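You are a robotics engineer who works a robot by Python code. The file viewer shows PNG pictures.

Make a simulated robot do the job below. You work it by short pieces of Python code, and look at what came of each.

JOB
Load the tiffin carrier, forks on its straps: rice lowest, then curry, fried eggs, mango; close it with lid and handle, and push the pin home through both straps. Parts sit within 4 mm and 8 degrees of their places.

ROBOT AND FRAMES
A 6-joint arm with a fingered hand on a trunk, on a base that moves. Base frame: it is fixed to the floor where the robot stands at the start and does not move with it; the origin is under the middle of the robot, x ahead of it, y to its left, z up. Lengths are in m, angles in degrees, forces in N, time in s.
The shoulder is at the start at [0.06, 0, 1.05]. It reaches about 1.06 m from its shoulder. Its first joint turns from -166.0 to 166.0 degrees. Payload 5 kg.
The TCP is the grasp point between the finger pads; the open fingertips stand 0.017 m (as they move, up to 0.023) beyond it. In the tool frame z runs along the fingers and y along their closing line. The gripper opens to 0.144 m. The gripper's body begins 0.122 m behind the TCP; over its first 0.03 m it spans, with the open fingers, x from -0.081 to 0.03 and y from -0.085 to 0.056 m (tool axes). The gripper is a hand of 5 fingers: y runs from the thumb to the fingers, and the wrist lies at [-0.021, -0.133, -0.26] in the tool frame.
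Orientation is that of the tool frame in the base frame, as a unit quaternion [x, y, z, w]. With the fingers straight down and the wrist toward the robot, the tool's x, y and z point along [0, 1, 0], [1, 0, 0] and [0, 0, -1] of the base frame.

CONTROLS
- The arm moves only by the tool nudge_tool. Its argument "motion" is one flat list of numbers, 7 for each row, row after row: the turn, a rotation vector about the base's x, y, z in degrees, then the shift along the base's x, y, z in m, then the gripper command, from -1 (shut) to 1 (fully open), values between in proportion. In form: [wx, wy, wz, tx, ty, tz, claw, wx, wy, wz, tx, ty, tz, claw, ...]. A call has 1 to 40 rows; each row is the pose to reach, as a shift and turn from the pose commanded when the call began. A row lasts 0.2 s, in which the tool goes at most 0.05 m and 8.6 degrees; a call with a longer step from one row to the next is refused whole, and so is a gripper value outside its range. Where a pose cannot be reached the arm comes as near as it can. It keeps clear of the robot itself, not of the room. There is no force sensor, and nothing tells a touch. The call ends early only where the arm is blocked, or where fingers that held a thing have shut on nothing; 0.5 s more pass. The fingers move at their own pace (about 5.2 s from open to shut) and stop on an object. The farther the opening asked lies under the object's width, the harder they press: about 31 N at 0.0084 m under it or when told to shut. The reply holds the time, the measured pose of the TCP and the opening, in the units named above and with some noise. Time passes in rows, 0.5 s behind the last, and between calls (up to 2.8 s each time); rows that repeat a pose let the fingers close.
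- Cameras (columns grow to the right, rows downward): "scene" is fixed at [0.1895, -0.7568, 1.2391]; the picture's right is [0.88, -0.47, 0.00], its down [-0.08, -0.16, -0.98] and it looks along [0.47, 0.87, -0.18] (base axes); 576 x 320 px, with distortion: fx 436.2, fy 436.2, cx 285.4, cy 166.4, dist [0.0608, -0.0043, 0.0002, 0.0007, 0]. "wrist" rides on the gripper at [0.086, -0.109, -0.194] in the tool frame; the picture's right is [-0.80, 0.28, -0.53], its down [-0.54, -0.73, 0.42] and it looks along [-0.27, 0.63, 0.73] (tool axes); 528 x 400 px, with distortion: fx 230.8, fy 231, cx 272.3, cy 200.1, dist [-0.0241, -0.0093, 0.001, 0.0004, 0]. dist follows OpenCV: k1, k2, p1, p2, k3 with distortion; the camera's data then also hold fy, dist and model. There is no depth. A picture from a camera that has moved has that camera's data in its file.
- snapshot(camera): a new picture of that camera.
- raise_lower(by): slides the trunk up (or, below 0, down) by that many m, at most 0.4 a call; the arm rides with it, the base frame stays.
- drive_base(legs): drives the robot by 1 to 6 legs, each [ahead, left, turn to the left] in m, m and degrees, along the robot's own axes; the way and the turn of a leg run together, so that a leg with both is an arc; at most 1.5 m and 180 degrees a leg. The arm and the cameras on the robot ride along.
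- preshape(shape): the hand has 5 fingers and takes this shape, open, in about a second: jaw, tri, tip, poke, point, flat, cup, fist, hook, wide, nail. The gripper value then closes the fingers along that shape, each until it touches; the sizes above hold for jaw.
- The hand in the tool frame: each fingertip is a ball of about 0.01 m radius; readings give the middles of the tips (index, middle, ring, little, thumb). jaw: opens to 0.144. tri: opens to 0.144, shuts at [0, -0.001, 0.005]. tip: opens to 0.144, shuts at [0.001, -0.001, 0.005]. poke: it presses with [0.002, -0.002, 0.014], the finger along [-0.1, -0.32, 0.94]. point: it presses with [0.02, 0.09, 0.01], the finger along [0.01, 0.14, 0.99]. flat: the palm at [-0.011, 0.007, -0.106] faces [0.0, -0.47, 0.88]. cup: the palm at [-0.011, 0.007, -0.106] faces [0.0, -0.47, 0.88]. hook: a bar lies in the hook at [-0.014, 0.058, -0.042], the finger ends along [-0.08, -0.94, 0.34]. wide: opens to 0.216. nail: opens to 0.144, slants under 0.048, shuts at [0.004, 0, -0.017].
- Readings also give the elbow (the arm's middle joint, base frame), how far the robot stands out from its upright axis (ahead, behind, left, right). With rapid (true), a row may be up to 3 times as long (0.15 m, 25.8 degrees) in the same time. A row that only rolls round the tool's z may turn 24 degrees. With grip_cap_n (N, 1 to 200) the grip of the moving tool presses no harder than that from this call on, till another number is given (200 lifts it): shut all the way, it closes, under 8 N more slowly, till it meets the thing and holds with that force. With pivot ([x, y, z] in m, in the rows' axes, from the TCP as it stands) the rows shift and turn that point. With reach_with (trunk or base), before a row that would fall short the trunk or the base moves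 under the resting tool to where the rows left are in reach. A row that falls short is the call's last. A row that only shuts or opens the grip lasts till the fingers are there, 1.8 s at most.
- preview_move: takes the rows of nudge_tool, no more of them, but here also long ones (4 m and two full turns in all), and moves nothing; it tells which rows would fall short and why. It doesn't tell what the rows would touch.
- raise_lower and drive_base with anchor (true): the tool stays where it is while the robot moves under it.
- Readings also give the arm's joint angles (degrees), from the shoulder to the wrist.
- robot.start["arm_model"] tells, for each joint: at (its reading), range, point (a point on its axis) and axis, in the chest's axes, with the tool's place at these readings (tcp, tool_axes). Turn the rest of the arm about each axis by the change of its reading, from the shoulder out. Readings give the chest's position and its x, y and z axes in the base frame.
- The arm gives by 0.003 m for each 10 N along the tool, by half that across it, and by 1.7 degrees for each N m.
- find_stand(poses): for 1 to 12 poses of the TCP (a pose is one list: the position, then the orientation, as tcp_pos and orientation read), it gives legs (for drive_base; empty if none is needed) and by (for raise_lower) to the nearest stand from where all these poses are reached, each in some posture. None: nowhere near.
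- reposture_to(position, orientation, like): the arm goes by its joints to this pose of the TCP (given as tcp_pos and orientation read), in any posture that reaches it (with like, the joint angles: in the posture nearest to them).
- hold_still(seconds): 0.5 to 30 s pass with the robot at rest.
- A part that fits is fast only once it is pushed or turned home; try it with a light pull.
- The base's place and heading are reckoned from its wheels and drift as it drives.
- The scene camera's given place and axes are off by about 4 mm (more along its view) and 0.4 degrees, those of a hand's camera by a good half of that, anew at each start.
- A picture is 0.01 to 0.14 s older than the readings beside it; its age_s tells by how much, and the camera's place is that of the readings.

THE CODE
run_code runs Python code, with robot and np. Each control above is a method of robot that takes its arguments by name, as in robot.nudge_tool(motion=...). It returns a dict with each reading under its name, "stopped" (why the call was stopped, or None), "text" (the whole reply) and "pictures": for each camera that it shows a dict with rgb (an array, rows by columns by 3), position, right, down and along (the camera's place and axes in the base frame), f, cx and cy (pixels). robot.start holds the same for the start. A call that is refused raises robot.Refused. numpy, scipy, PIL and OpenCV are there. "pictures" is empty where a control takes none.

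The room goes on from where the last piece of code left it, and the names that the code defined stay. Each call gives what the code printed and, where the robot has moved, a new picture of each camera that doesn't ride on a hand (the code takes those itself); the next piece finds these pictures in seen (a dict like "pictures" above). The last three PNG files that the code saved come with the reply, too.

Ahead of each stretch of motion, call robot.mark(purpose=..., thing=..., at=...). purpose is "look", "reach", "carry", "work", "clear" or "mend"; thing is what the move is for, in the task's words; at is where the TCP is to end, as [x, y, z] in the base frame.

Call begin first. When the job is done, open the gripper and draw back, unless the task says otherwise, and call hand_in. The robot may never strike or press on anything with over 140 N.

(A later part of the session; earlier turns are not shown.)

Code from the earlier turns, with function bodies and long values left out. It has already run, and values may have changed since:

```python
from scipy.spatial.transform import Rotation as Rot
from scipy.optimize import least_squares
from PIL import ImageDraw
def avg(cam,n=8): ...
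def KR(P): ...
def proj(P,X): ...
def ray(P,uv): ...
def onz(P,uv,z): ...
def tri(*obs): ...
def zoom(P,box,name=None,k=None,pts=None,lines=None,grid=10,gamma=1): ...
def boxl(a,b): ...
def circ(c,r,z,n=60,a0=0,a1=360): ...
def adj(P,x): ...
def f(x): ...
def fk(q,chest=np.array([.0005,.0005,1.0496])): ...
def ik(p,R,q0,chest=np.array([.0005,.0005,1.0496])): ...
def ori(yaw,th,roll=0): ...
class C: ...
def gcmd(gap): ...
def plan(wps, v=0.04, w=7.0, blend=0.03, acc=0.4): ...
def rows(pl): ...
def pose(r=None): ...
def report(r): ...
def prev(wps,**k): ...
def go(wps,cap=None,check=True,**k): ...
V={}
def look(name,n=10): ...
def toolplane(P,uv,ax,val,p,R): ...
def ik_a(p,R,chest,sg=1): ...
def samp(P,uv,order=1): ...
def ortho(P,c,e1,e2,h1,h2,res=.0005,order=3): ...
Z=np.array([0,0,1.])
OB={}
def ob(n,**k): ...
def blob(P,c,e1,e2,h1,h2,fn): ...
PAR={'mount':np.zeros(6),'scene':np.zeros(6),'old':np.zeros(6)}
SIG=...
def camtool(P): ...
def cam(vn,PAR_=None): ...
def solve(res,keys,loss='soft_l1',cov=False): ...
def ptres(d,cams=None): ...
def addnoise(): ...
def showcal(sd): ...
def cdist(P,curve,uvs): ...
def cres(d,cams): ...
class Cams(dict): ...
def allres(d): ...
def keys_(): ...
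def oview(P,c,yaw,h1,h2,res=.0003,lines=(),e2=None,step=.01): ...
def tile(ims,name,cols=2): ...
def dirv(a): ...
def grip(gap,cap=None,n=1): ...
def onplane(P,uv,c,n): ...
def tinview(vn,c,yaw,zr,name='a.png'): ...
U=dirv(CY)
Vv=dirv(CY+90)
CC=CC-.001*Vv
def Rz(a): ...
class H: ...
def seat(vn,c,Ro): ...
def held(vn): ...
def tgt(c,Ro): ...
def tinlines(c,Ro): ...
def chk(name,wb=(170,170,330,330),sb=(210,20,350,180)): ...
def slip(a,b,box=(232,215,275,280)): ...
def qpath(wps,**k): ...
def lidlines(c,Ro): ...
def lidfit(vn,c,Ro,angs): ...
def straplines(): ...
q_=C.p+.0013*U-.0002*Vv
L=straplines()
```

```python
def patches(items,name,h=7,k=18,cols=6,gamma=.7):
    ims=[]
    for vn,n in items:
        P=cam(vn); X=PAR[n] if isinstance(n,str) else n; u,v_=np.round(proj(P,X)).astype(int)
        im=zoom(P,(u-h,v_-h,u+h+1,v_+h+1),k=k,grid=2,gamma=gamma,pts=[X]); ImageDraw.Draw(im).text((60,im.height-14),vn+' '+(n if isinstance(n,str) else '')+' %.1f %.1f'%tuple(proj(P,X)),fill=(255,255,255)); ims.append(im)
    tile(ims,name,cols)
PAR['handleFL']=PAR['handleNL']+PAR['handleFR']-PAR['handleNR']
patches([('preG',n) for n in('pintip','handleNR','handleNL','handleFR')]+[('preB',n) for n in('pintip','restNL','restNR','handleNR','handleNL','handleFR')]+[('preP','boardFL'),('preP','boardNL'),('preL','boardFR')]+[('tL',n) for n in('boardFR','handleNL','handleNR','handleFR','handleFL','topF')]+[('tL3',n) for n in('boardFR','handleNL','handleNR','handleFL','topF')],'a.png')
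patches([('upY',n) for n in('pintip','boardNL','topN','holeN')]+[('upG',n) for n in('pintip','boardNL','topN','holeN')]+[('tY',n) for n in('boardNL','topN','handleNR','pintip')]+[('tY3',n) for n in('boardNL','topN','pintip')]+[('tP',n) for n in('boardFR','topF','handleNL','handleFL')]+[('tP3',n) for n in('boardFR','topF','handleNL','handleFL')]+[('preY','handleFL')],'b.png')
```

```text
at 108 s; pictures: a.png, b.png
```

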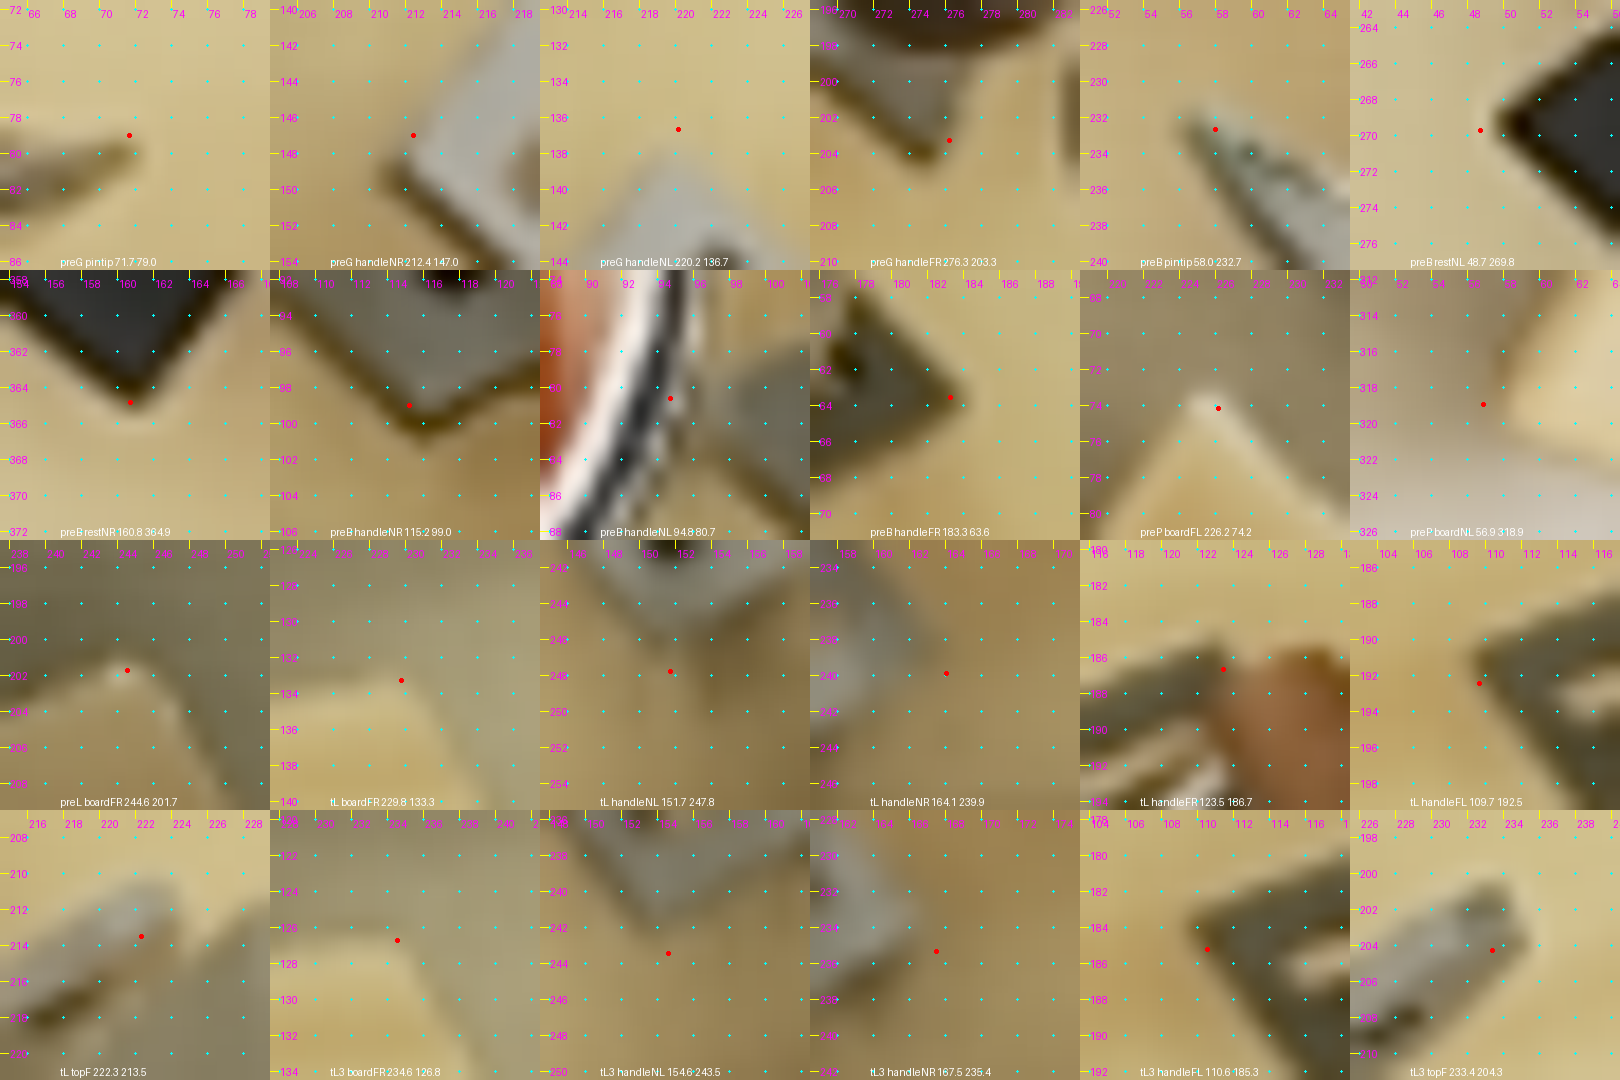

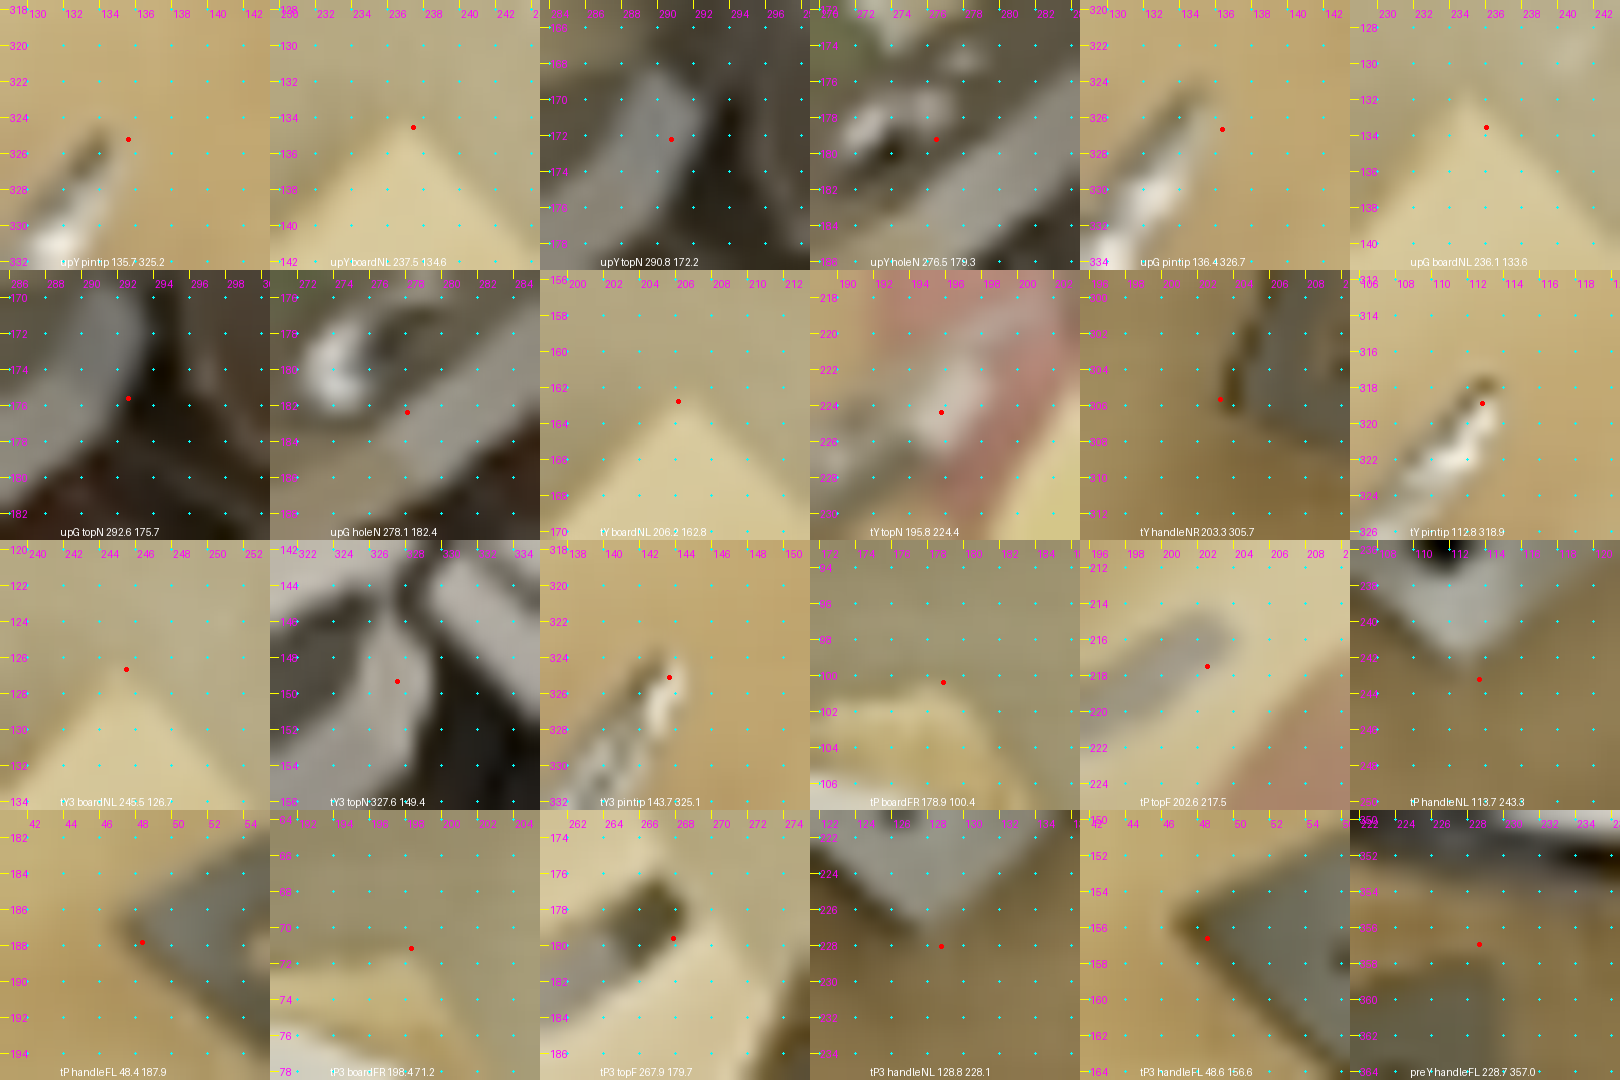

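```python
ob('pintip',preG=(72.3,79.9),preB=(56.3,231.7),upY=(134.6,324.5),upG=(135.1,324.1),tY=(113.3,317.6),tY3=(143.7,323.8))
ob('handleNR',preG=(211.2,148.4),preB=(116,99.8),tL=(163.7,239),tL3=(167,233.6),tY=(204.2,306.8))
ob('handleNL',preG=(219.7,137.4),tL=(151.3,246.9),tL3=(153.8,242.5),tP=(113.2,242.3),tP3=(128,227.2))
ob('handleFR',preG=(275.8,204),preB=(184.3,63.3),tL=(123.4,185.2))
ob('handleFL',tL=(109.3,191),tL3=(109.6,183.6),tP=(47.4,186.7),tP3=(47.3,155.3),preY=(229.3,357.6))
ob('restNL',preB=(49.4,269.1)); ob('restNR',preB=(161.2,365.3))
ob('boardFL',preP=(225.3,72.9)); ob('boardNL',preP=(57.8,320.3),upY=(237.2,134.3),upG=(235.1,131.8),tY=(206.3,162.2),tY3=(245.2,126.3))
ob('boardFR',preL=(245.3,200.8),tL=(230.3,133),tL3=(235,126.2),tP=(179.3,100.3),tP3=(198.5,71.2))
ob('topF',tL=(222.9,211.9),tL3=(233.6,202.8),tP=(202.3,215.8),tP3=(266.3,178.6))
ob('topN',upY=(290.3,171),upG=(291.3,172.3),tY=(196.2,223.6),tY3=(327.6,149.4))
for vn in V: SIG['n_'+vn]=np.r_[[np.radians(.08)]*3,[.0008]*3]
def addnoise():
    for vn in V: PAR.setdefault('n_'+vn,np.zeros(6)); SIG['n_'+vn]=np.r_[[np.radians(.08)]*3,[.0008]*3]
import time; t_=time.time()
sd=solve(allres,keys_(),cov=True); showcal(sd); print(time.time()-t_)
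for n in OB:
    if not n.startswith(('vent','mango')): print(n,PAR[n],{vn:tuple(map(float,(proj(cam(vn),PAR[n])-uv).round(1))) for vn,uv in OB[n].items()})
print(PAR['tin'],PAR['base'],CC,(PAR['topN']+PAR['topF'])/2,(PAR['holeN']+PAR['holeF'])/2)
for a,b in(('topN','topF'),('holeN','holeF')):
    d=PAR[b]-PAR[a]; print(np.linalg.norm(d),np.degrees(np.arctan2(d[1],d[0])))
```

```text
mount [ 0.12 -0.37  0.29] [-1.9  0.   0.6] +- [0.06 0.06 0.09] [0.5 0.4 1.7]
scene [-0.47  0.36 -0.23] [-1.1 -3.   3.8] +- [0.09 0.09 0.12] [2.  1.7 2.4]
old [ 0.01  0.   -0.13] [ 2.5 -1.3  0.3] +- [0.04 0.04 0.09] [1.  1.1 0.4]
n_start [ 0.04  0.03 -0.02] [ 0.  -0.1  0.5] +- [0.06 0.06 0.07] [0.7 0.7 0.6]
n_mid [-0.02 -0.    0.01] [0.1 0.1 0.2] +- [0.06 0.07 0.07] [0.7 0.7 0.7]
n_mid2 [ 0.02 -0.02  0.02] [ 0.  -0.1  0.3] +- [0.05 0.06 0.06] [0.6 0.6 0.6]
n_over [ 0.04 -0.02  0.01] [-0.3  0.5 -0.1] +- [0.06 0.06 0.05] [0.5 0.5 0.5]
n_preY [ 0.03  0.02 -0.01] [-0.4  0.2 -0.4] +- [0.07 0.07 0.07] [0.5 0.6 0.5]
n_tY [-0.06  0.03  0.02] [-0.1 -0.5 -0.5] +- [0.06 0.07 0.07] [0.5 0.6 0.7]
n_tY3 [-0.01 -0.02  0.01] [-0.6 -0.3  0.2] +- [0.07 0.07 0.07] [0.4 0.5 0.5]
n_upY [0.02 0.02 0.04] [ 0.2  0.4 -0.4] +- [0.07 0.07 0.07] [0.4 0.5 0.5]
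n_preG [0.02 0.02 0.  ] [-0.1 -0.3  1.1] +- [0.07 0.07 0.07] [0.6 0.6 0.6]
n_upG [-0.   -0.06 -0.05] [ 1.4  0.  -0.3] +- [0.07 0.07 0.07] [0.4 0.5 0.5]
n_preB [0.01 0.   0.01] [ 0.3  0.2 -0.3] +- [0.07 0.07 0.07] [0.5 0.5 0.6]
n_preP [ 0.01  0.01 -0.02] [ 0.3  0.3 -0.4] +- [0.08 0.07 0.08] [0.6 0.7 0.7]
n_tP [-0.   -0.02 -0.01] [-0.3  0.   0.1] +- [0.07 0.06 0.07] [0.6 0.6 0.7]
n_tP3 [-0. -0. -0.] [ 0.  -0.3  0.9] +- [0.07 0.06 0.07] [0.5 0.6 0.6]
n_preL [ 0.    0.01 -0.01] [-0.2 -0.  -0.1] +- [0.08 0.08 0.08] [0.7 0.7 0.7]
n_tL [-0.02  0.02  0.  ] [-0.2  0.2 -0.5] +- [0.06 0.06 0.07] [0.6 0.6 0.7]
n_tL3 [-0.04  0.05 -0.01] [-0.1 -0.1 -0.5] +- [0.07 0.06 0.07] [0.6 0.6 0.7]
4.184474229812622
holeN [0.526  0.0053 1.1413] {'scene': (0.1, -0.4), 'start': (-0.3, -0.3), 'mid': (-0.1, 0.4), 'mid2': (-0.5, 0.5), 'over': (0.2, 0.1)}
holeF [0.6346 0.052  1.1411] {'scene': (0.1, -0.0), 'start': (-0.1, -0.3), 'mid': (-0.1, 0.3), 'mid2': (0.0, 0.2), 'over': (-0.0, -0.0)}
topN [0.5264 0.0057 1.1551] {'scene': (-0.2, -0.1), 'start': (0.3, 0.5), 'mid': (0.5, -0.6), 'mid2': (0.3, -0.3), 'over': (-0.2, -0.4), 'upY': (-0.0, 0.2), 'upG': (-0.0, 0.1), 'tY': (0.0, 0.1), 'tY3': (-0.1, -0.2)}
topF [0.6355 0.0521 1.1545] {'scene': (0.2, 1.4), 'start': (0.6, -0.1), 'mid': (0.2, -0.4), 'mid2': (0.3, -0.3), 'over': (-0.9, 0.1), 'tL': (-0.3, 0.2), 'tL3': (-0.3, -0.1), 'tP': (0.0, 0.3), 'tP3': (0.3, -0.1)}
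boardNR [ 0.6241 -0.2897  0.8964] {'scene': (0.3, -0.2), 'start': (-0.4, 0.3)}
boardFR [ 1.0078 -0.1268  0.8963] {'scene': (0.1, -0.3), 'start': (-0.1, 0.4), 'preL': (0.0, 0.1), 'tL': (-0.0, -0.0), 'tL3': (-0.1, 0.1), 'tP': (-0.0, -0.2), 'tP3': (0.0, 0.0)}
pintip [ 0.5939 -0.0723  0.9176] {'scene': (-0.7, 0.1), 'start': (-0.7, 0.0), 'mid2': (-0.9, -0.3), 'over': (0.0, -0.2), 'preG': (-0.3, -0.2), 'preB': (0.4, 0.1), 'upY': (0.2, -0.1), 'upG': (0.1, 0.1), 'tY': (0.0, 0.3), 'tY3': (0.0, 0.2)}
knobtop [ 0.9206 -0.0962  0.9288] {'scene': (-0.1, 0.2), 'start': (0.2, -0.2)}
yolk [ 0.7384 -0.1284  0.935 ] {'scene': (-0.1, 0.1), 'start': (0.2, -0.1)}
restNL [ 0.5826 -0.0975  0.9013] {'scene': (-0.3, 0.2), 'start': (0.1, 0.1), 'mid2': (0.3, -0.2), 'over': (0.3, 0.3), 'preB': (-0.1, 0.0)}
restNR [ 0.6333 -0.2165  0.902 ] {'scene': (0.3, -0.1), 'start': (0.1, 0.1), 'preB': (-0.2, -0.1)}
handleNR [0.6815 0.0689 0.8992] {'scene': (0.5, 0.3), 'start': (0.4, -0.1), 'mid': (-0.2, 0.2), 'mid2': (-0.2, 0.1), 'preG': (0.6, 0.1), 'preB': (0.1, -0.3), 'tL': (0.2, -0.3), 'tL3': (0.0, 0.5), 'tY': (-0.5, -0.9)}
handleFR [0.7966 0.1437 0.8998] {'scene': (0.5, -0.4), 'start': (-0.0, -0.0), 'preG': (0.2, 0.1), 'preB': (-0.3, 0.2), 'tL': (-0.0, 0.2)}
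handleNL [0.6658 0.0921 0.8996] {'scene': (-0.3, -0.1), 'start': (0.1, 0.1), 'over': (-0.1, 0.0), 'preY': (0.2, 0.1), 'preG': (0.0, -0.0), 'tL': (0.2, -0.0), 'tL3': (0.2, -0.1), 'tP': (-0.1, 0.1), 'tP3': (-0.2, 0.1)}
boardNL [0.3885 0.2589 0.895 ] {'mid2': (-0.5, 0.1), 'over': (-0.3, 0.1), 'scene': (0.1, -0.6), 'preP': (-0.0, -0.2), 'upY': (-0.2, -0.2), 'upG': (0.1, 0.3), 'tY': (-0.1, 0.1), 'tY3': (0.1, 0.0)}
boardFL [0.7733 0.4231 0.8955] {'mid': (0.2, 0.1), 'mid2': (0.1, 0.0), 'preY': (0.2, -0.4), 'start': (0.0, 0.1), 'preP': (-0.0, 0.2)}
handleFL [0.7825 0.1671 0.8981] {'tL': (-0.0, 0.1), 'tL3': (0.3, 0.0), 'tP': (0.1, -0.3), 'tP3': (-0.0, -0.0), 'preY': (-0.0, -0.4)}
[0.0562 0.9519 0.9023] [0.5803 0.0279 0.0587 0.904 ] [0.5803 0.028  0.    ] [0.581  0.0289 1.1548] [0.5803 0.0286 1.1412]
0.11845855593378578 23.033235511177903
0.11825329914285383 23.283586366162446
at 108 s; pictures: none, as the robot has not moved
```

```python
CC=np.array([.5806,.0285,0]); CY=23.2; U=dirv(CY); Vv=dirv(CY+90)
def straplines(ss=(-.0577,.0577,-.0607,.0607)):
    return [[CC+s*U+a*Vv+z*Z for a,z in[(-.0075,1.1),(-.0075,1.145),(-.0035,1.155),(.0035,1.155),(.0075,1.145),(.0075,1.1)]] for s in ss]
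Wl=[(230,226),(220,227),(210,231.5),(202,239.5),(196.5,252),(195,268),(199.5,282),(208,294),(220,304),(235,309.8),(250,311),(245,227),(258,231.5),(272,241),(282,252)]
Kl=[(248,241.3),(240,245),(237.3,252),(257,244.5),(261.7,254),(257,261.5),(250,263),(242,260)]
Sl=[(241.3,140),(292.5,153.3)]
Pw=cam('tL3'); Ps=cam('S:tL3')
def lp(x): return x[:3],Rot.from_rotvec([x[3],x[4],0]).as_matrix()
def f(x):
    c,Ro=lp(x); e=circ((0,0),.056,0,300,-2,362)@Ro.T+c; k=circ((0,0),.0142,.024,100,-4,364)@Ro.T+c
    return np.r_[cdist(Pw,e,Wl),cdist(Pw,k,Kl),proj(Ps,e)[:,0].min()-241.3,proj(Ps,c+Ro[:,2]*.024)-[271,136.7]]
o=least_squares(f,np.r_[CC[:2],1.12,.3*Vv[:2]],x_scale=.002); Lc,LR=lp(o.x); n_=LR[:,2]
print(o.fun.round(1)); print(Lc,(Lc-CC)@U,(Lc-CC)@Vv,'tilt',np.degrees(np.arccos(n_[2])),'toward',np.degrees(np.arctan2(n_[1],n_[0])))
e=circ((0,0),.056,0,300)@LR.T+Lc; uu=(e-CC)@U; print(uu.min(),e[uu.argmin()],uu.max(),e[:,2].min())
L=lidlines(Lc,LR)+straplines()+[circ(CC,.056,1.107)]
zoom(Pw,(185,192,295,322),'a.png',gamma=.55,k=8,lines=L); zoom(Ps,(225,100,315,170),'b.png',gamma=.7,lines=L)
```

```text
[ 0.5 -0.6 -1.  -0.6  0.3  0.   0.2  0.3 -0.   0.2  0.2  0.7  0.6  0.1 -1.2  0.3  0.8 -0.4 -0.1  0.   0.2 -0.2 -0.7 -0.2 -0.2  0.3]
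[0.5771 0.0284 1.1132] -0.0032155828850160394 0.0012616958563856306 tilt 19.60947283145716 toward 16.756530976142823
-0.05600973389663308 [0.5289 0.007  1.1319] 0.049576765497028934 1.094454122659274
at 108 s; pictures: a.png, b.png
```

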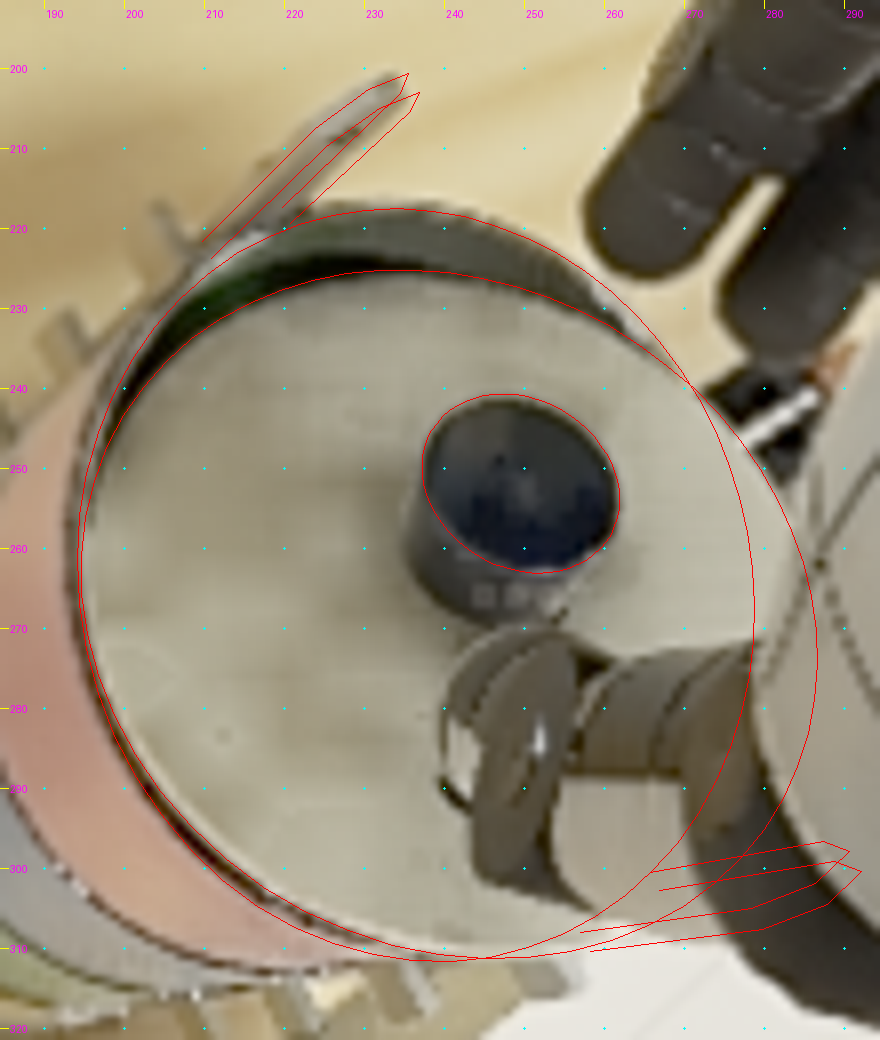

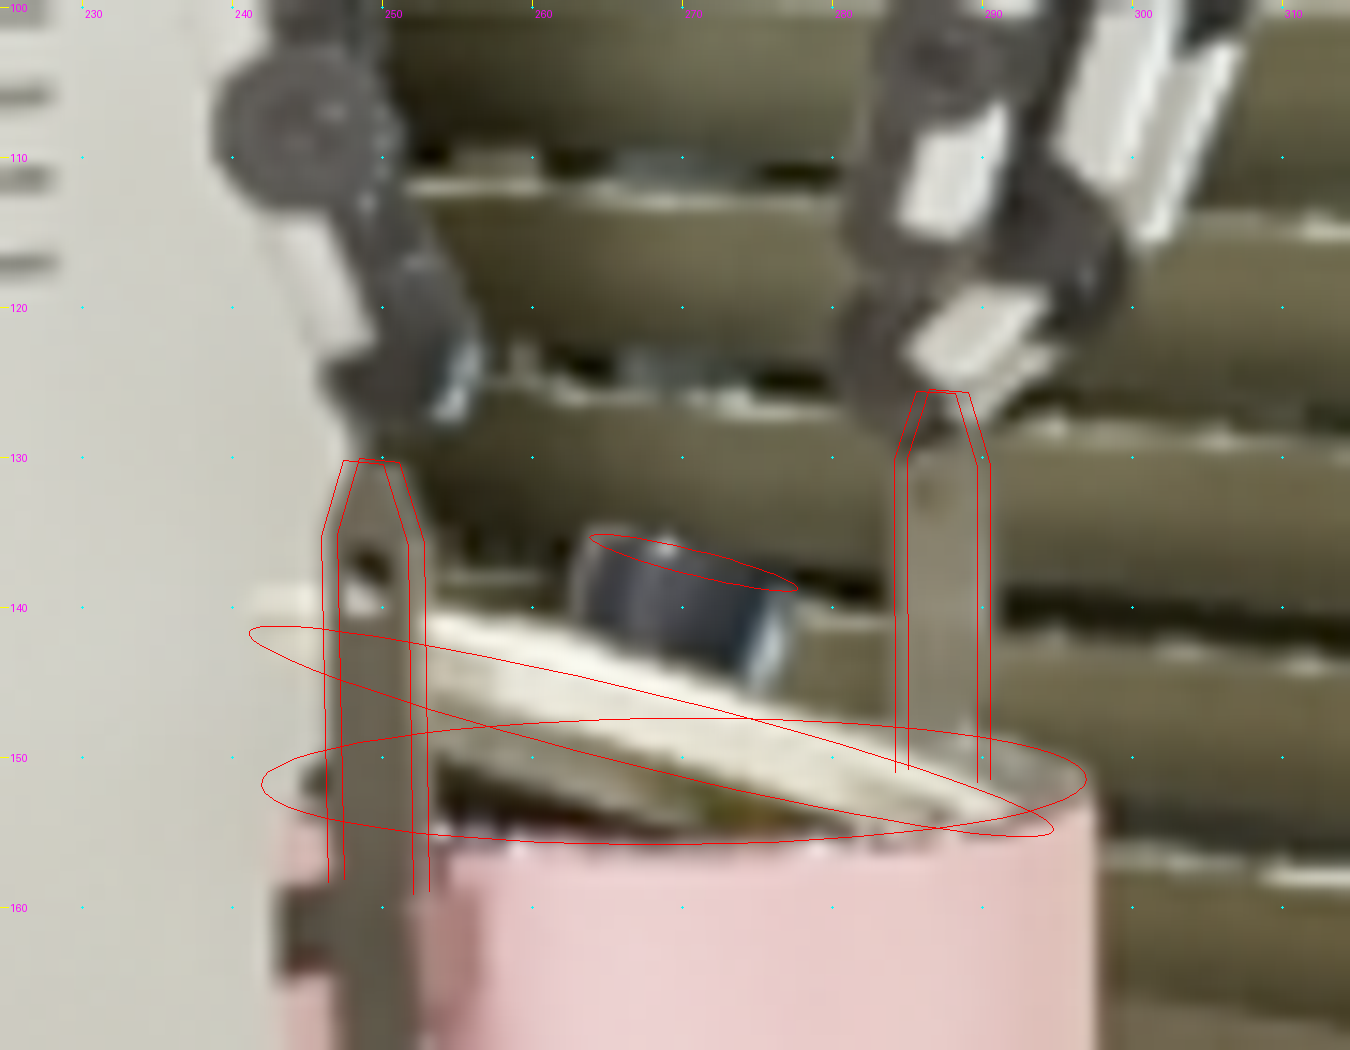

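```python
def f(x):
    c,Ro=lp(x); e=circ((0,0),x[5],0,300,-2,362)@Ro.T+c; k=circ((0,0),x[7],x[6],100,-4,364)@Ro.T+c; s=proj(Ps,e)
    return np.r_[cdist(Pw,e,Wl),cdist(Pw,k,Kl),s[:,0].min()-241.3,cdist(Ps,e,[(244.5,139.3),(290,152)]),proj(Ps,c+Ro[:,2]*x[6])-[270.7,136.7]]
o=least_squares(f,np.r_[o.x[:5],.056,.024,.014],x_scale=.002); Lc,LR=lp(o.x); n_=LR[:,2]; print(o.x[5:])
print(o.fun.round(1)); print(Lc,(Lc-CC)@U,(Lc-CC)@Vv,'tilt',np.degrees(np.arccos(n_[2])),'toward',np.degrees(np.arctan2(n_[1],n_[0])))
LRAD,KH,KRAD=o.x[5:]
def lidlines(c,Ro): return [l@Ro.T+c for l in(circ((0,0),KRAD,KH),circ((0,0),LRAD,0))]
e=circ((0,0),LRAD,0,300)@LR.T+Lc; uu=(e-CC)@U; print(uu.min(),e[uu.argmin()],uu.max(),e[:,2].min())
L=lidlines(Lc,LR)+straplines()+[circ(CC,.056,1.107)]
zoom(Pw,(185,192,295,322),'a.png',gamma=.55,k=8,lines=L); zoom(Ps,(225,100,315,170),'b.png',gamma=.7,lines=L)
# the first grasp, for its depth
p,R=camtool(V['tL']['W']); Pw2=cam('tL'); Ps2=cam('S:tL')
print('first grasp knob top in tool',R.T@(tri((Pw2,(268.5,248)),(Ps2,(268.8,107.3)))[0]-p))
Rg=LR@ori(57,90); pg=Lc+n_*KH-Rg@np.array([-.003,.001,-.001]); print(pg)
for s in(-.0577,.0577): print([Rg.T@(CC+s*U+z*Z-pg) for z in(1.12,1.145,1.155)])
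prev([(pg+n_*.022,Rg,None),(pg,None,None)]); qpath([(pg+n_*.022,Rg,None),(pg,None,None)])
```

```text
[0.0564 0.0218 0.0143]
[ 0.4 -0.6 -0.8 -0.2  0.7  0.2  0.1 -0.  -0.4 -0.1  0.3  0.5  0.4  0.2 -0.7 -0.1  0.7 -0.3 -0.4  0.1  0.4 -0.1 -0.6 -0.4  0.  -0.2 -0.1  0.3]
[0.5769 0.0291 1.1156] -0.003181983052329945 0.0019674570508993313 tilt 21.004533545880005 toward 13.495352558262418
-0.055896586707879864 [0.5288 0.0075 1.1355] 0.0495335578631204 1.0953897929302725
first grasp knob top in tool [-0.0047  0.0021  0.0035]
[0.5849 0.0338 1.1345]
[array([-0.048 , -0.0263,  0.0359]), array([-0.0545, -0.0325,  0.0125]), array([-0.0571, -0.035 ,  0.0032])]
[array([ 0.0424,  0.0327, -0.0049]), array([ 0.0359,  0.0265, -0.0282]), array([ 0.0333,  0.024 , -0.0376])]
6 rows: every row is in reach
[[-43.  -6.   0. 111. -61.  84.  62.]
 [-38.   6.   0.  98. -57.  97.  43.]] [-38.   8.   0.  99. -56.  96.  42.] max step [2. 4. 0. 5. 2. 5. 7.]
at 108 s; pictures: scene, a.png, b.png
```

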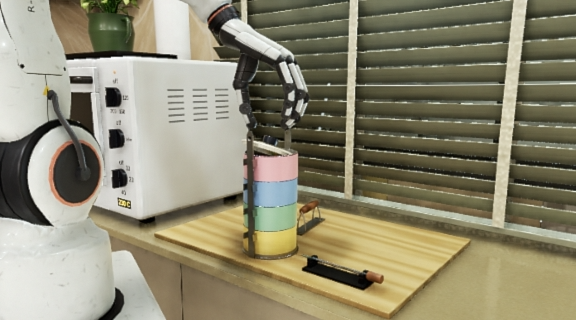

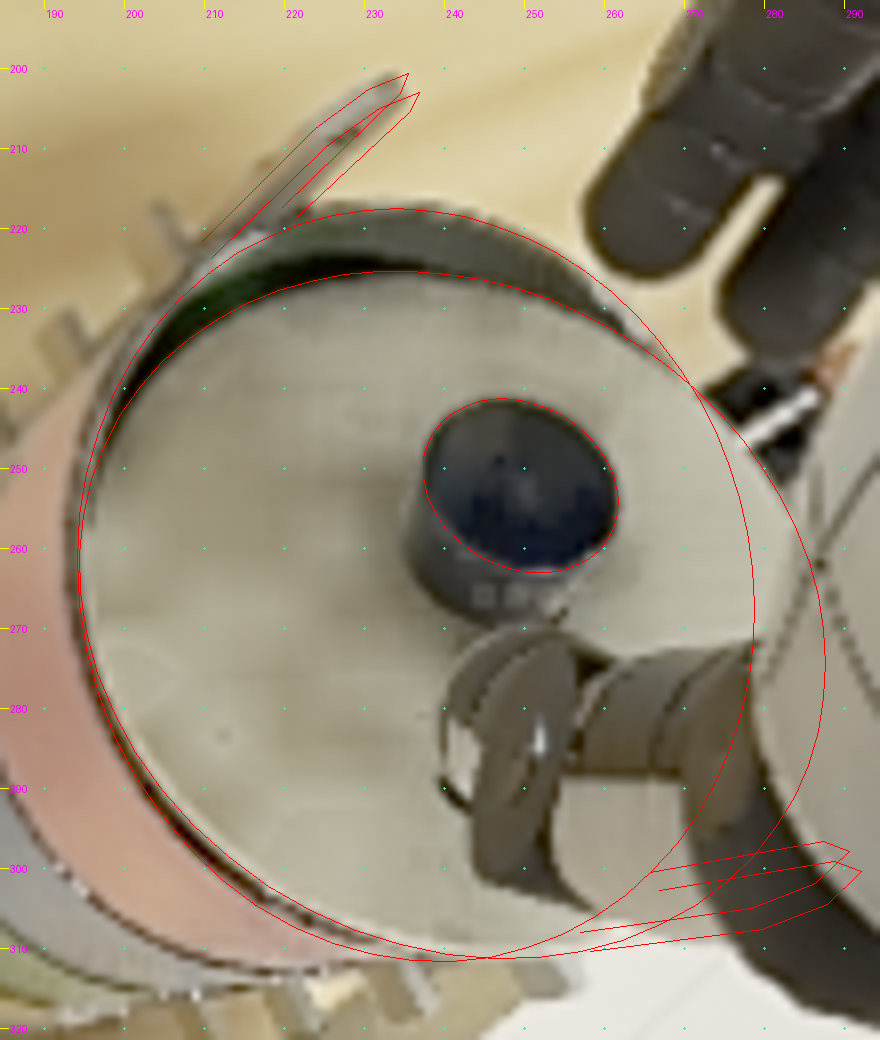

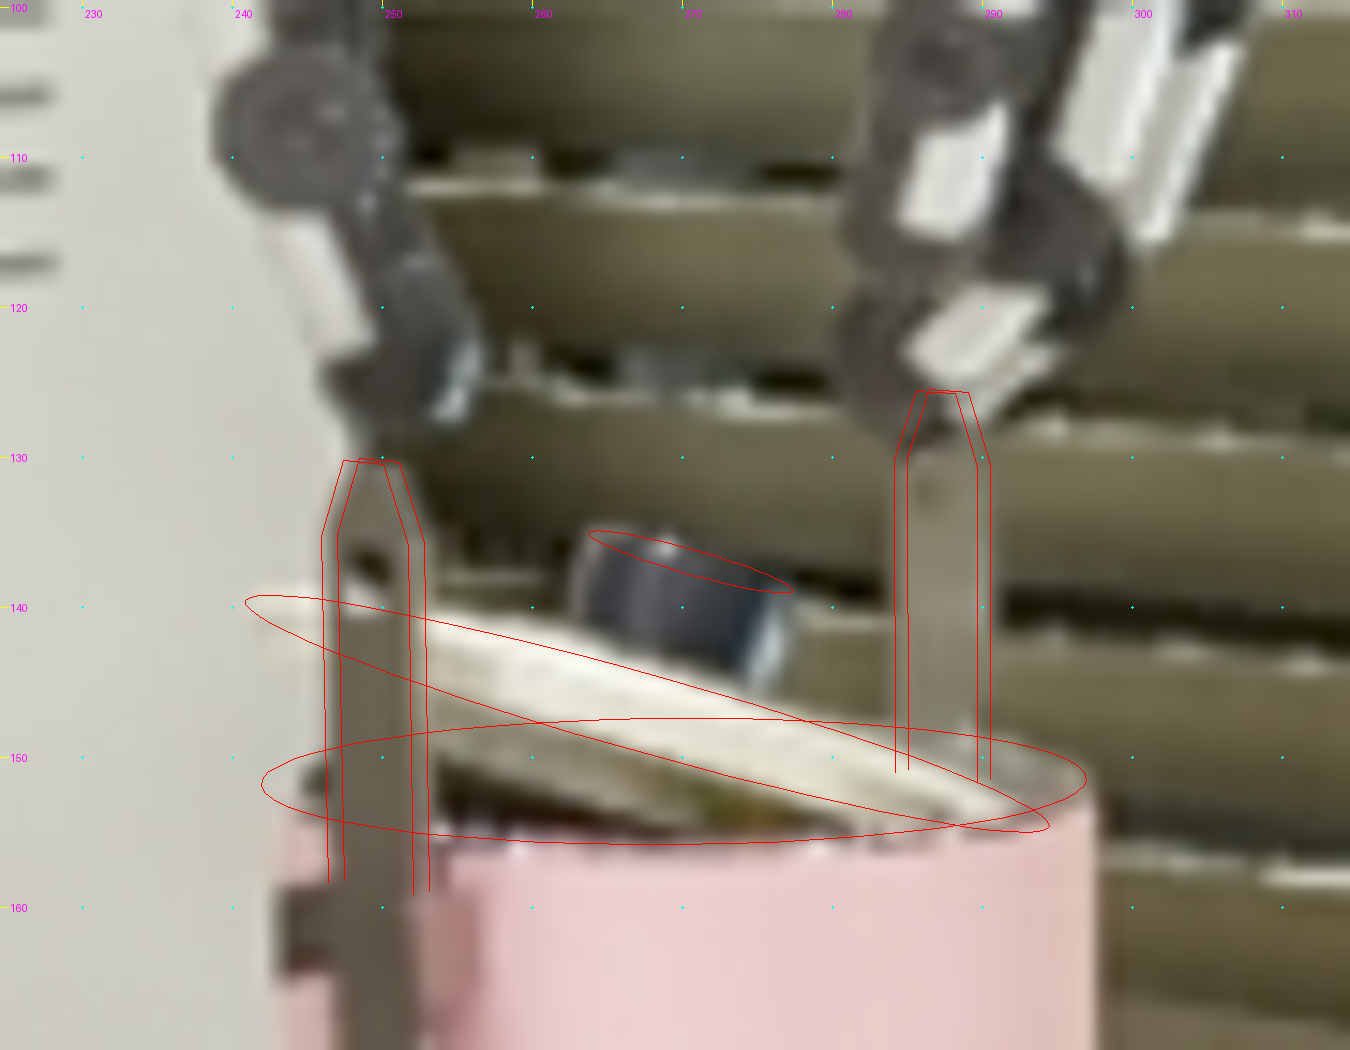

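```python
Rg=LR@ori(50,90); pg=Lc+n_*KH-Rg@np.array([-.0035,.001,-.0015]); OFF=np.array([0,.0016,0])
robot.mark(purpose='mend',thing='lid',at=pg.tolist())
go([(pg+OFF+n_*.026,Rg,gcmd(.046)),(pg+OFF,None,gcmd(.044))],v=.009,w=6,blend=.006)
v=look('rL'); addnoise()
p,R=camtool(v['W']); print('knob top in tool',R.T@(Lc+n_*KH-p)); print(C.last['fingertips'])
L=lidlines(Lc,LR)+straplines()
zoom(cam('rL'),(195,165,315,322),'a.png',gamma=.55,k=7,lines=L); zoom(cam('S:rL'),(225,100,315,170),'b.png',gamma=.6,lines=L)
```

```text
t 110.0 tcp [0.5877 0.0342 1.1366] err mm [ 2.4 -1.4  2.8] deg [-0.07  0.03 -0.04] gap 0.0456 q [-38.6, 10.0, 0.0, 95.8, -59.5, 102.8, 46.0] chest [0.1116, -0.1873, 1.1474] stopped None
knob top in tool [-0.0045  0.0011  0.001 ]
[[0.0086, 0.0317, 0.0058], [-0.0149, 0.032, 0.0048], [-0.0391, 0.0333, -0.0004], [-0.0605, 0.0354, -0.0174], [0.0006, -0.0346, 0.0033]]
at 110 s; pictures: scene, a.png, b.png
```

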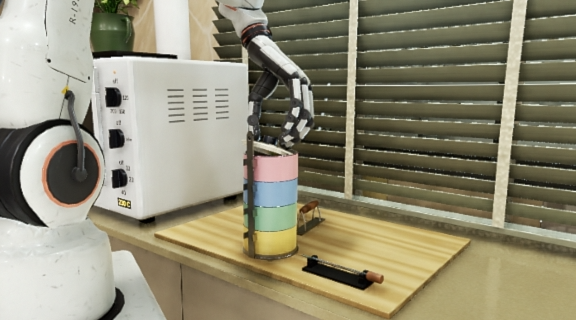

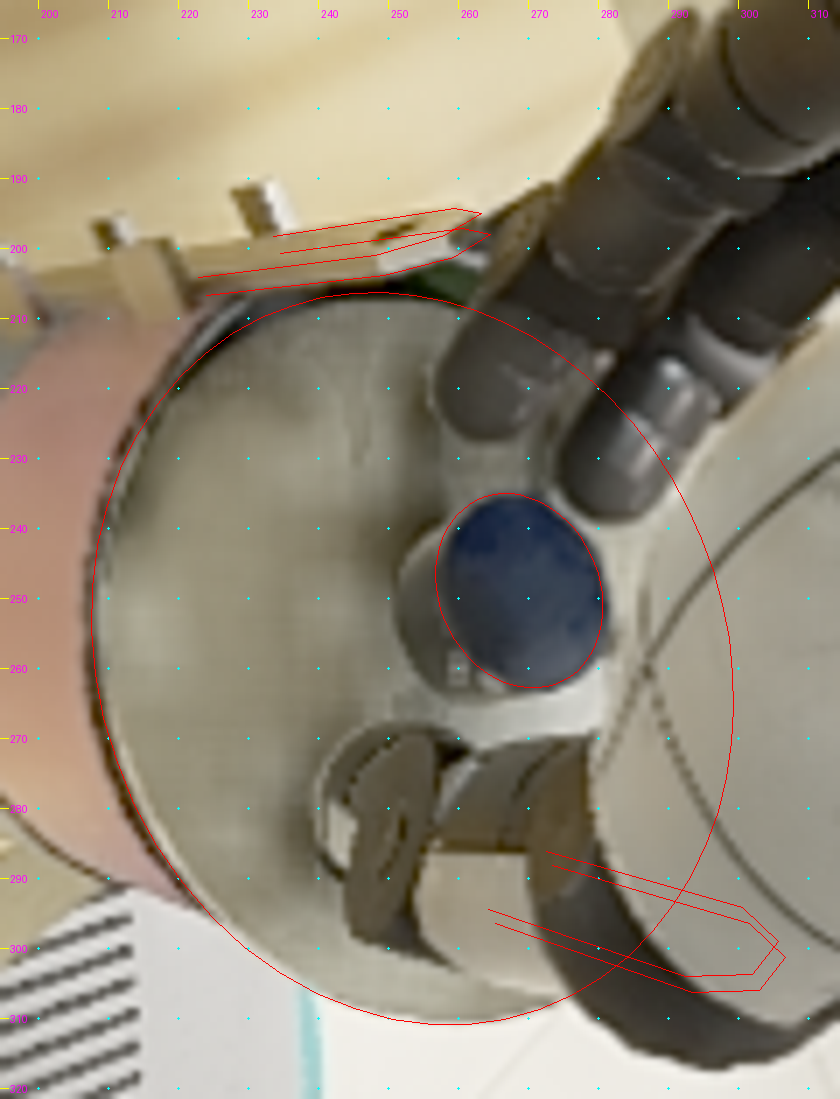

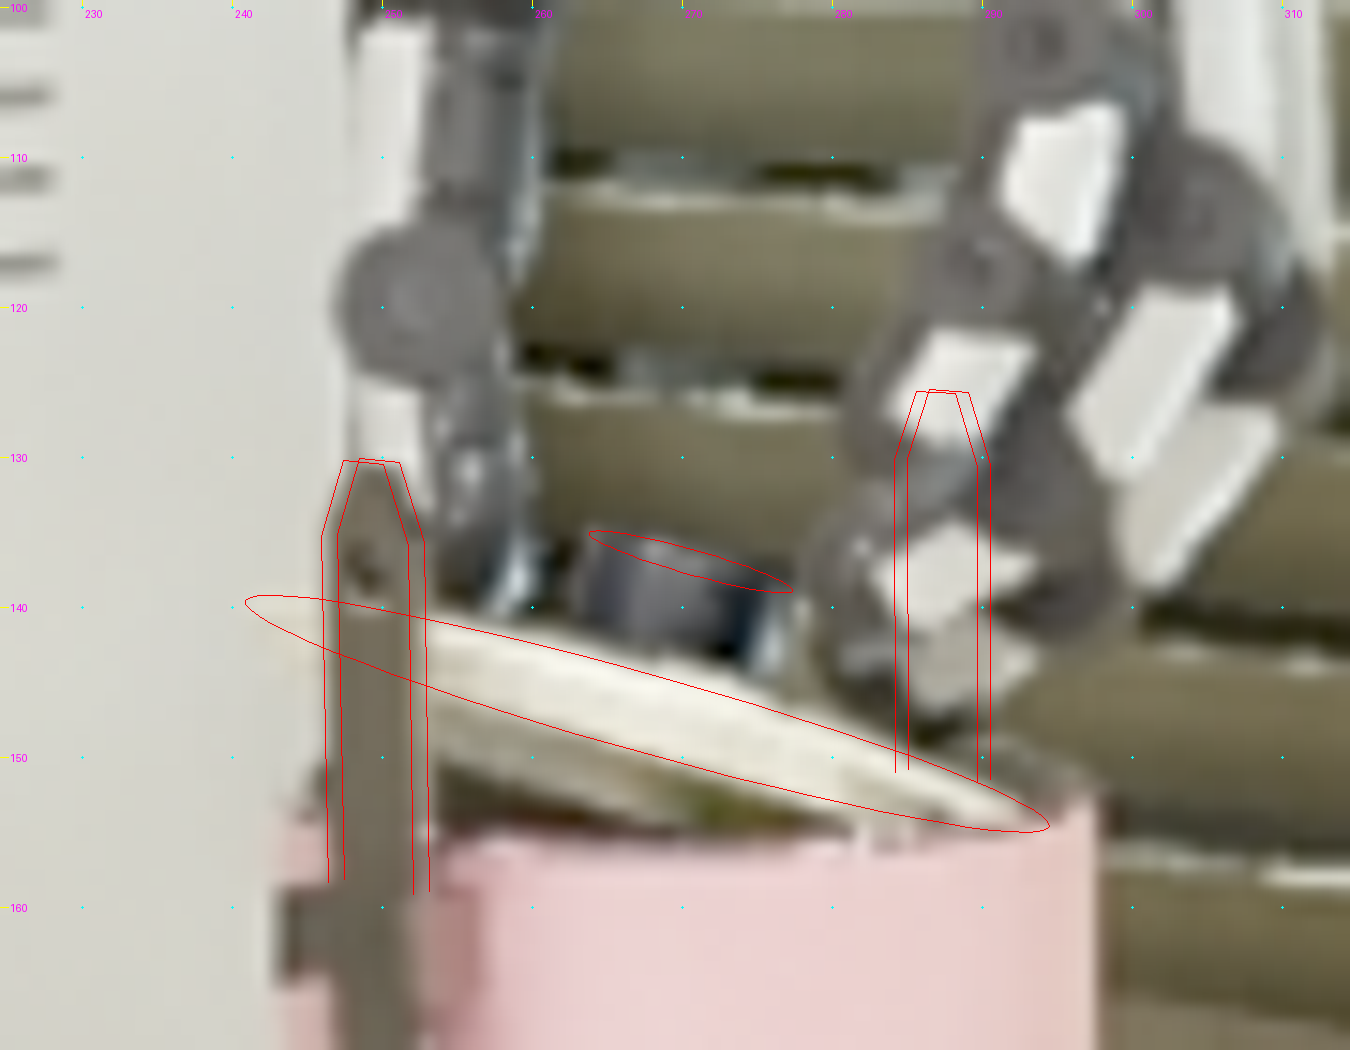

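```python
r=grip(.016,cap=14,n=2)
v=look('rL2'); addnoise()
p,R=camtool(v['W']); print('knob top in tool',R.T@(Lc+n_*KH-p))
zoom(cam('rL2'),(195,165,315,322),'a.png',gamma=.55,k=7,lines=L); zoom(cam('S:rL2'),(225,100,315,170),'b.png',gamma=.6,lines=L)
```

```text
t 111.5 tcp [0.5881 0.0347 1.1371] err mm [ 2.8 -0.9  3.3] deg [ 0.11 -0.03  0.04] gap 0.0215 q [-38.6, 9.9, 0.0, 95.8, -59.4, 102.7, 46.0] chest [0.1116, -0.1872, 1.1472] stopped None
[[0.0083, 0.019, 0.0062], [-0.0167, 0.0216, 0.0052], [-0.0387, 0.0153, -0.0003], [-0.06, 0.018, -0.0162], [-0.0001, -0.0201, 0.0041]]
knob top in tool [-0.0051  0.0014  0.0029]
at 112 s; pictures: scene, a.png, b.png
```

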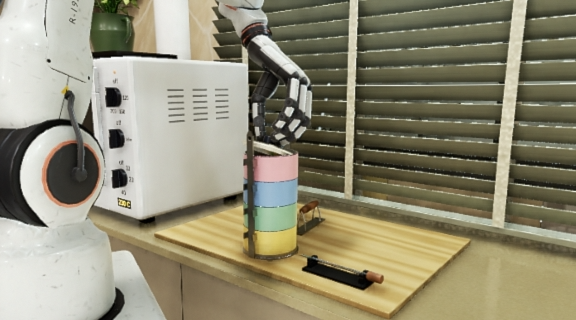

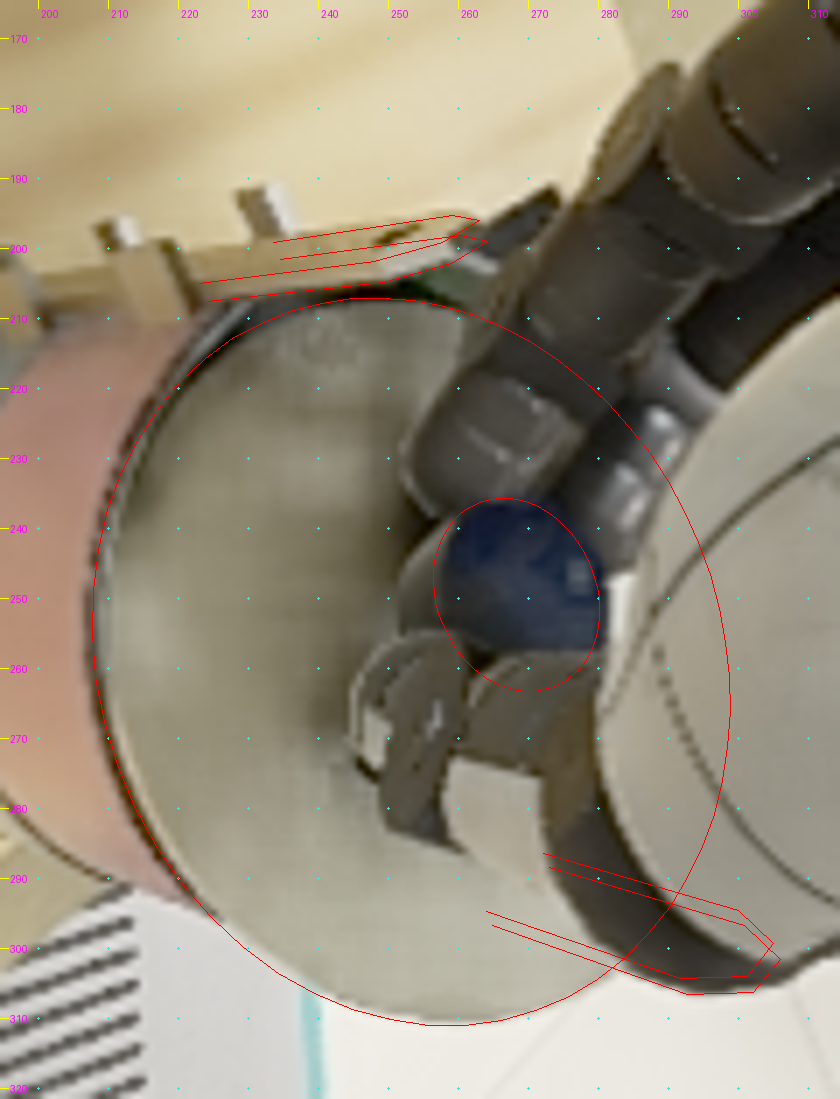

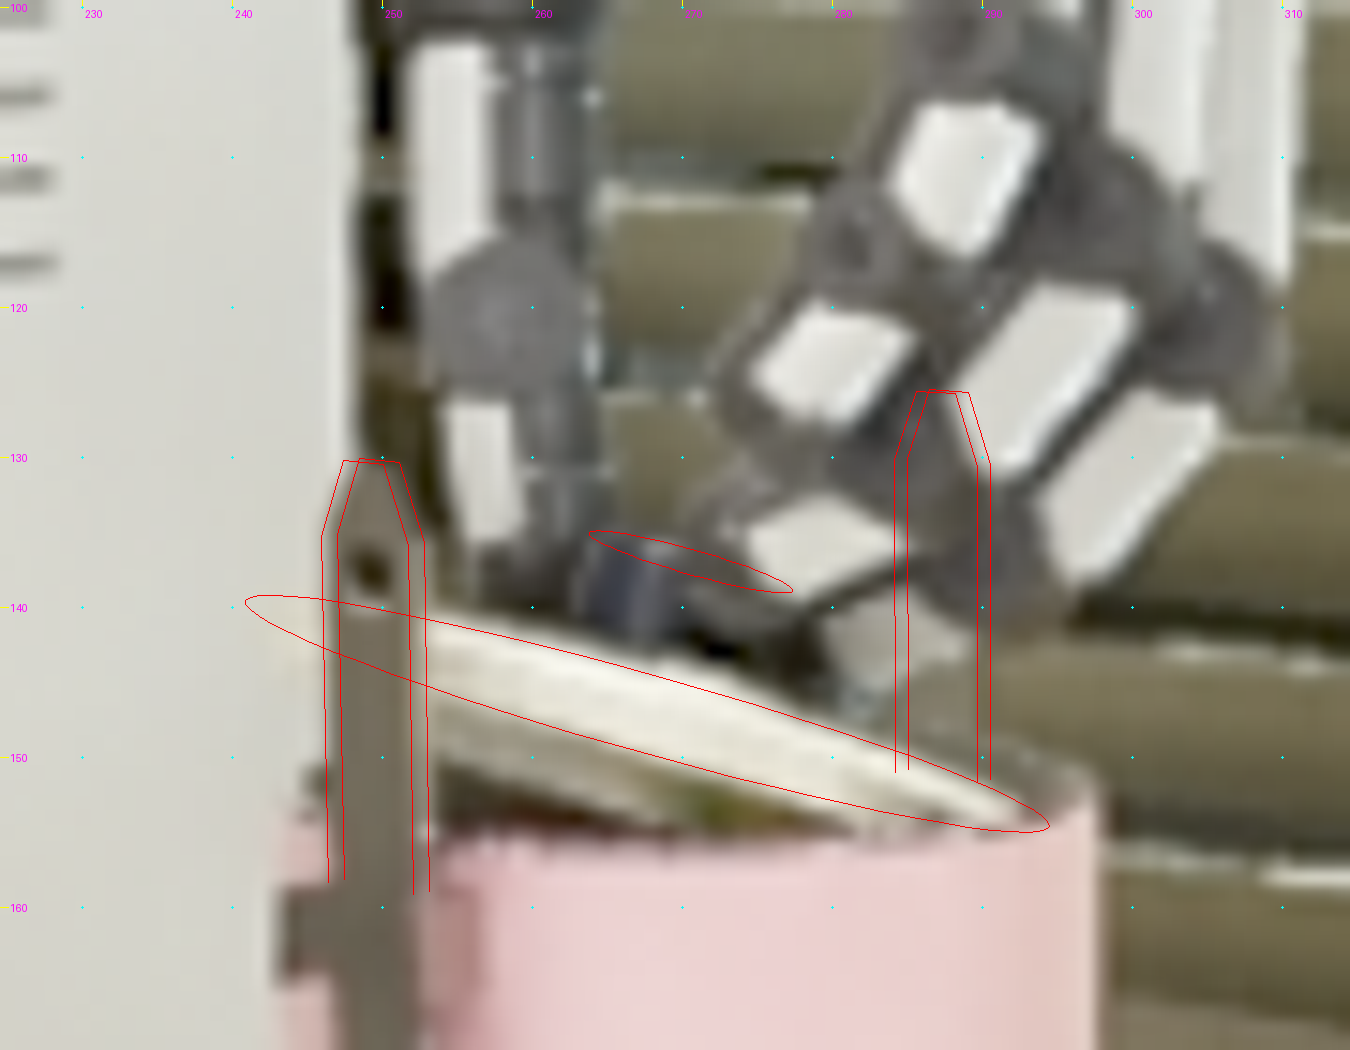

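```python
seat('rL',Lc,LR); H.t=H.t+[-.0005,0,.0007]; H.lines=lidlines
OFF=np.array([-.0007,.0013,0])
p1,R1=tgt(CC-.0022*U+.0014*Vv+1.124*Z,LR); print(p1+OFF-C.p)
go([(p1+OFF,R1,None)],v=.004,acc=.6)
v=look('rL3'); addnoise(); c,Ro=held('rL3'); print((c-CC)@U,(c-CC)@Vv,c[2]); print(C.last['fingertips'])
L=lidlines(c,Ro)+straplines()
zoom(cam('rL3'),(195,165,315,322),'a.png',gamma=.55,k=7,lines=L); zoom(cam('S:rL3'),(225,100,315,190),'b.png',gamma=.6,lines=L)
```

```text
seat [-0.0045  0.0011  0.0228]
[0.0023 0.001  0.011 ]
t 112.8 tcp [0.5868 0.0357 1.1449] err mm [-0.9 -1.   0.1] deg [-0.18 -0.03 -0.09] gap 0.0206 q [-38.7, 10.1, 0.0, 94.6, -60.2, 104.4, 44.9] chest [0.1116, -0.1873, 1.1472] stopped None
-0.0017754634349670794 0.0030250673084579204 1.1222687729861032
[[0.0096, 0.0177, 0.0055], [-0.0157, 0.0228, 0.0058], [-0.0387, 0.0153, -0.0003], [-0.06, 0.018, -0.0162], [0.0001, -0.0212, 0.0044]]
at 113 s; pictures: scene, a.png, b.png
```

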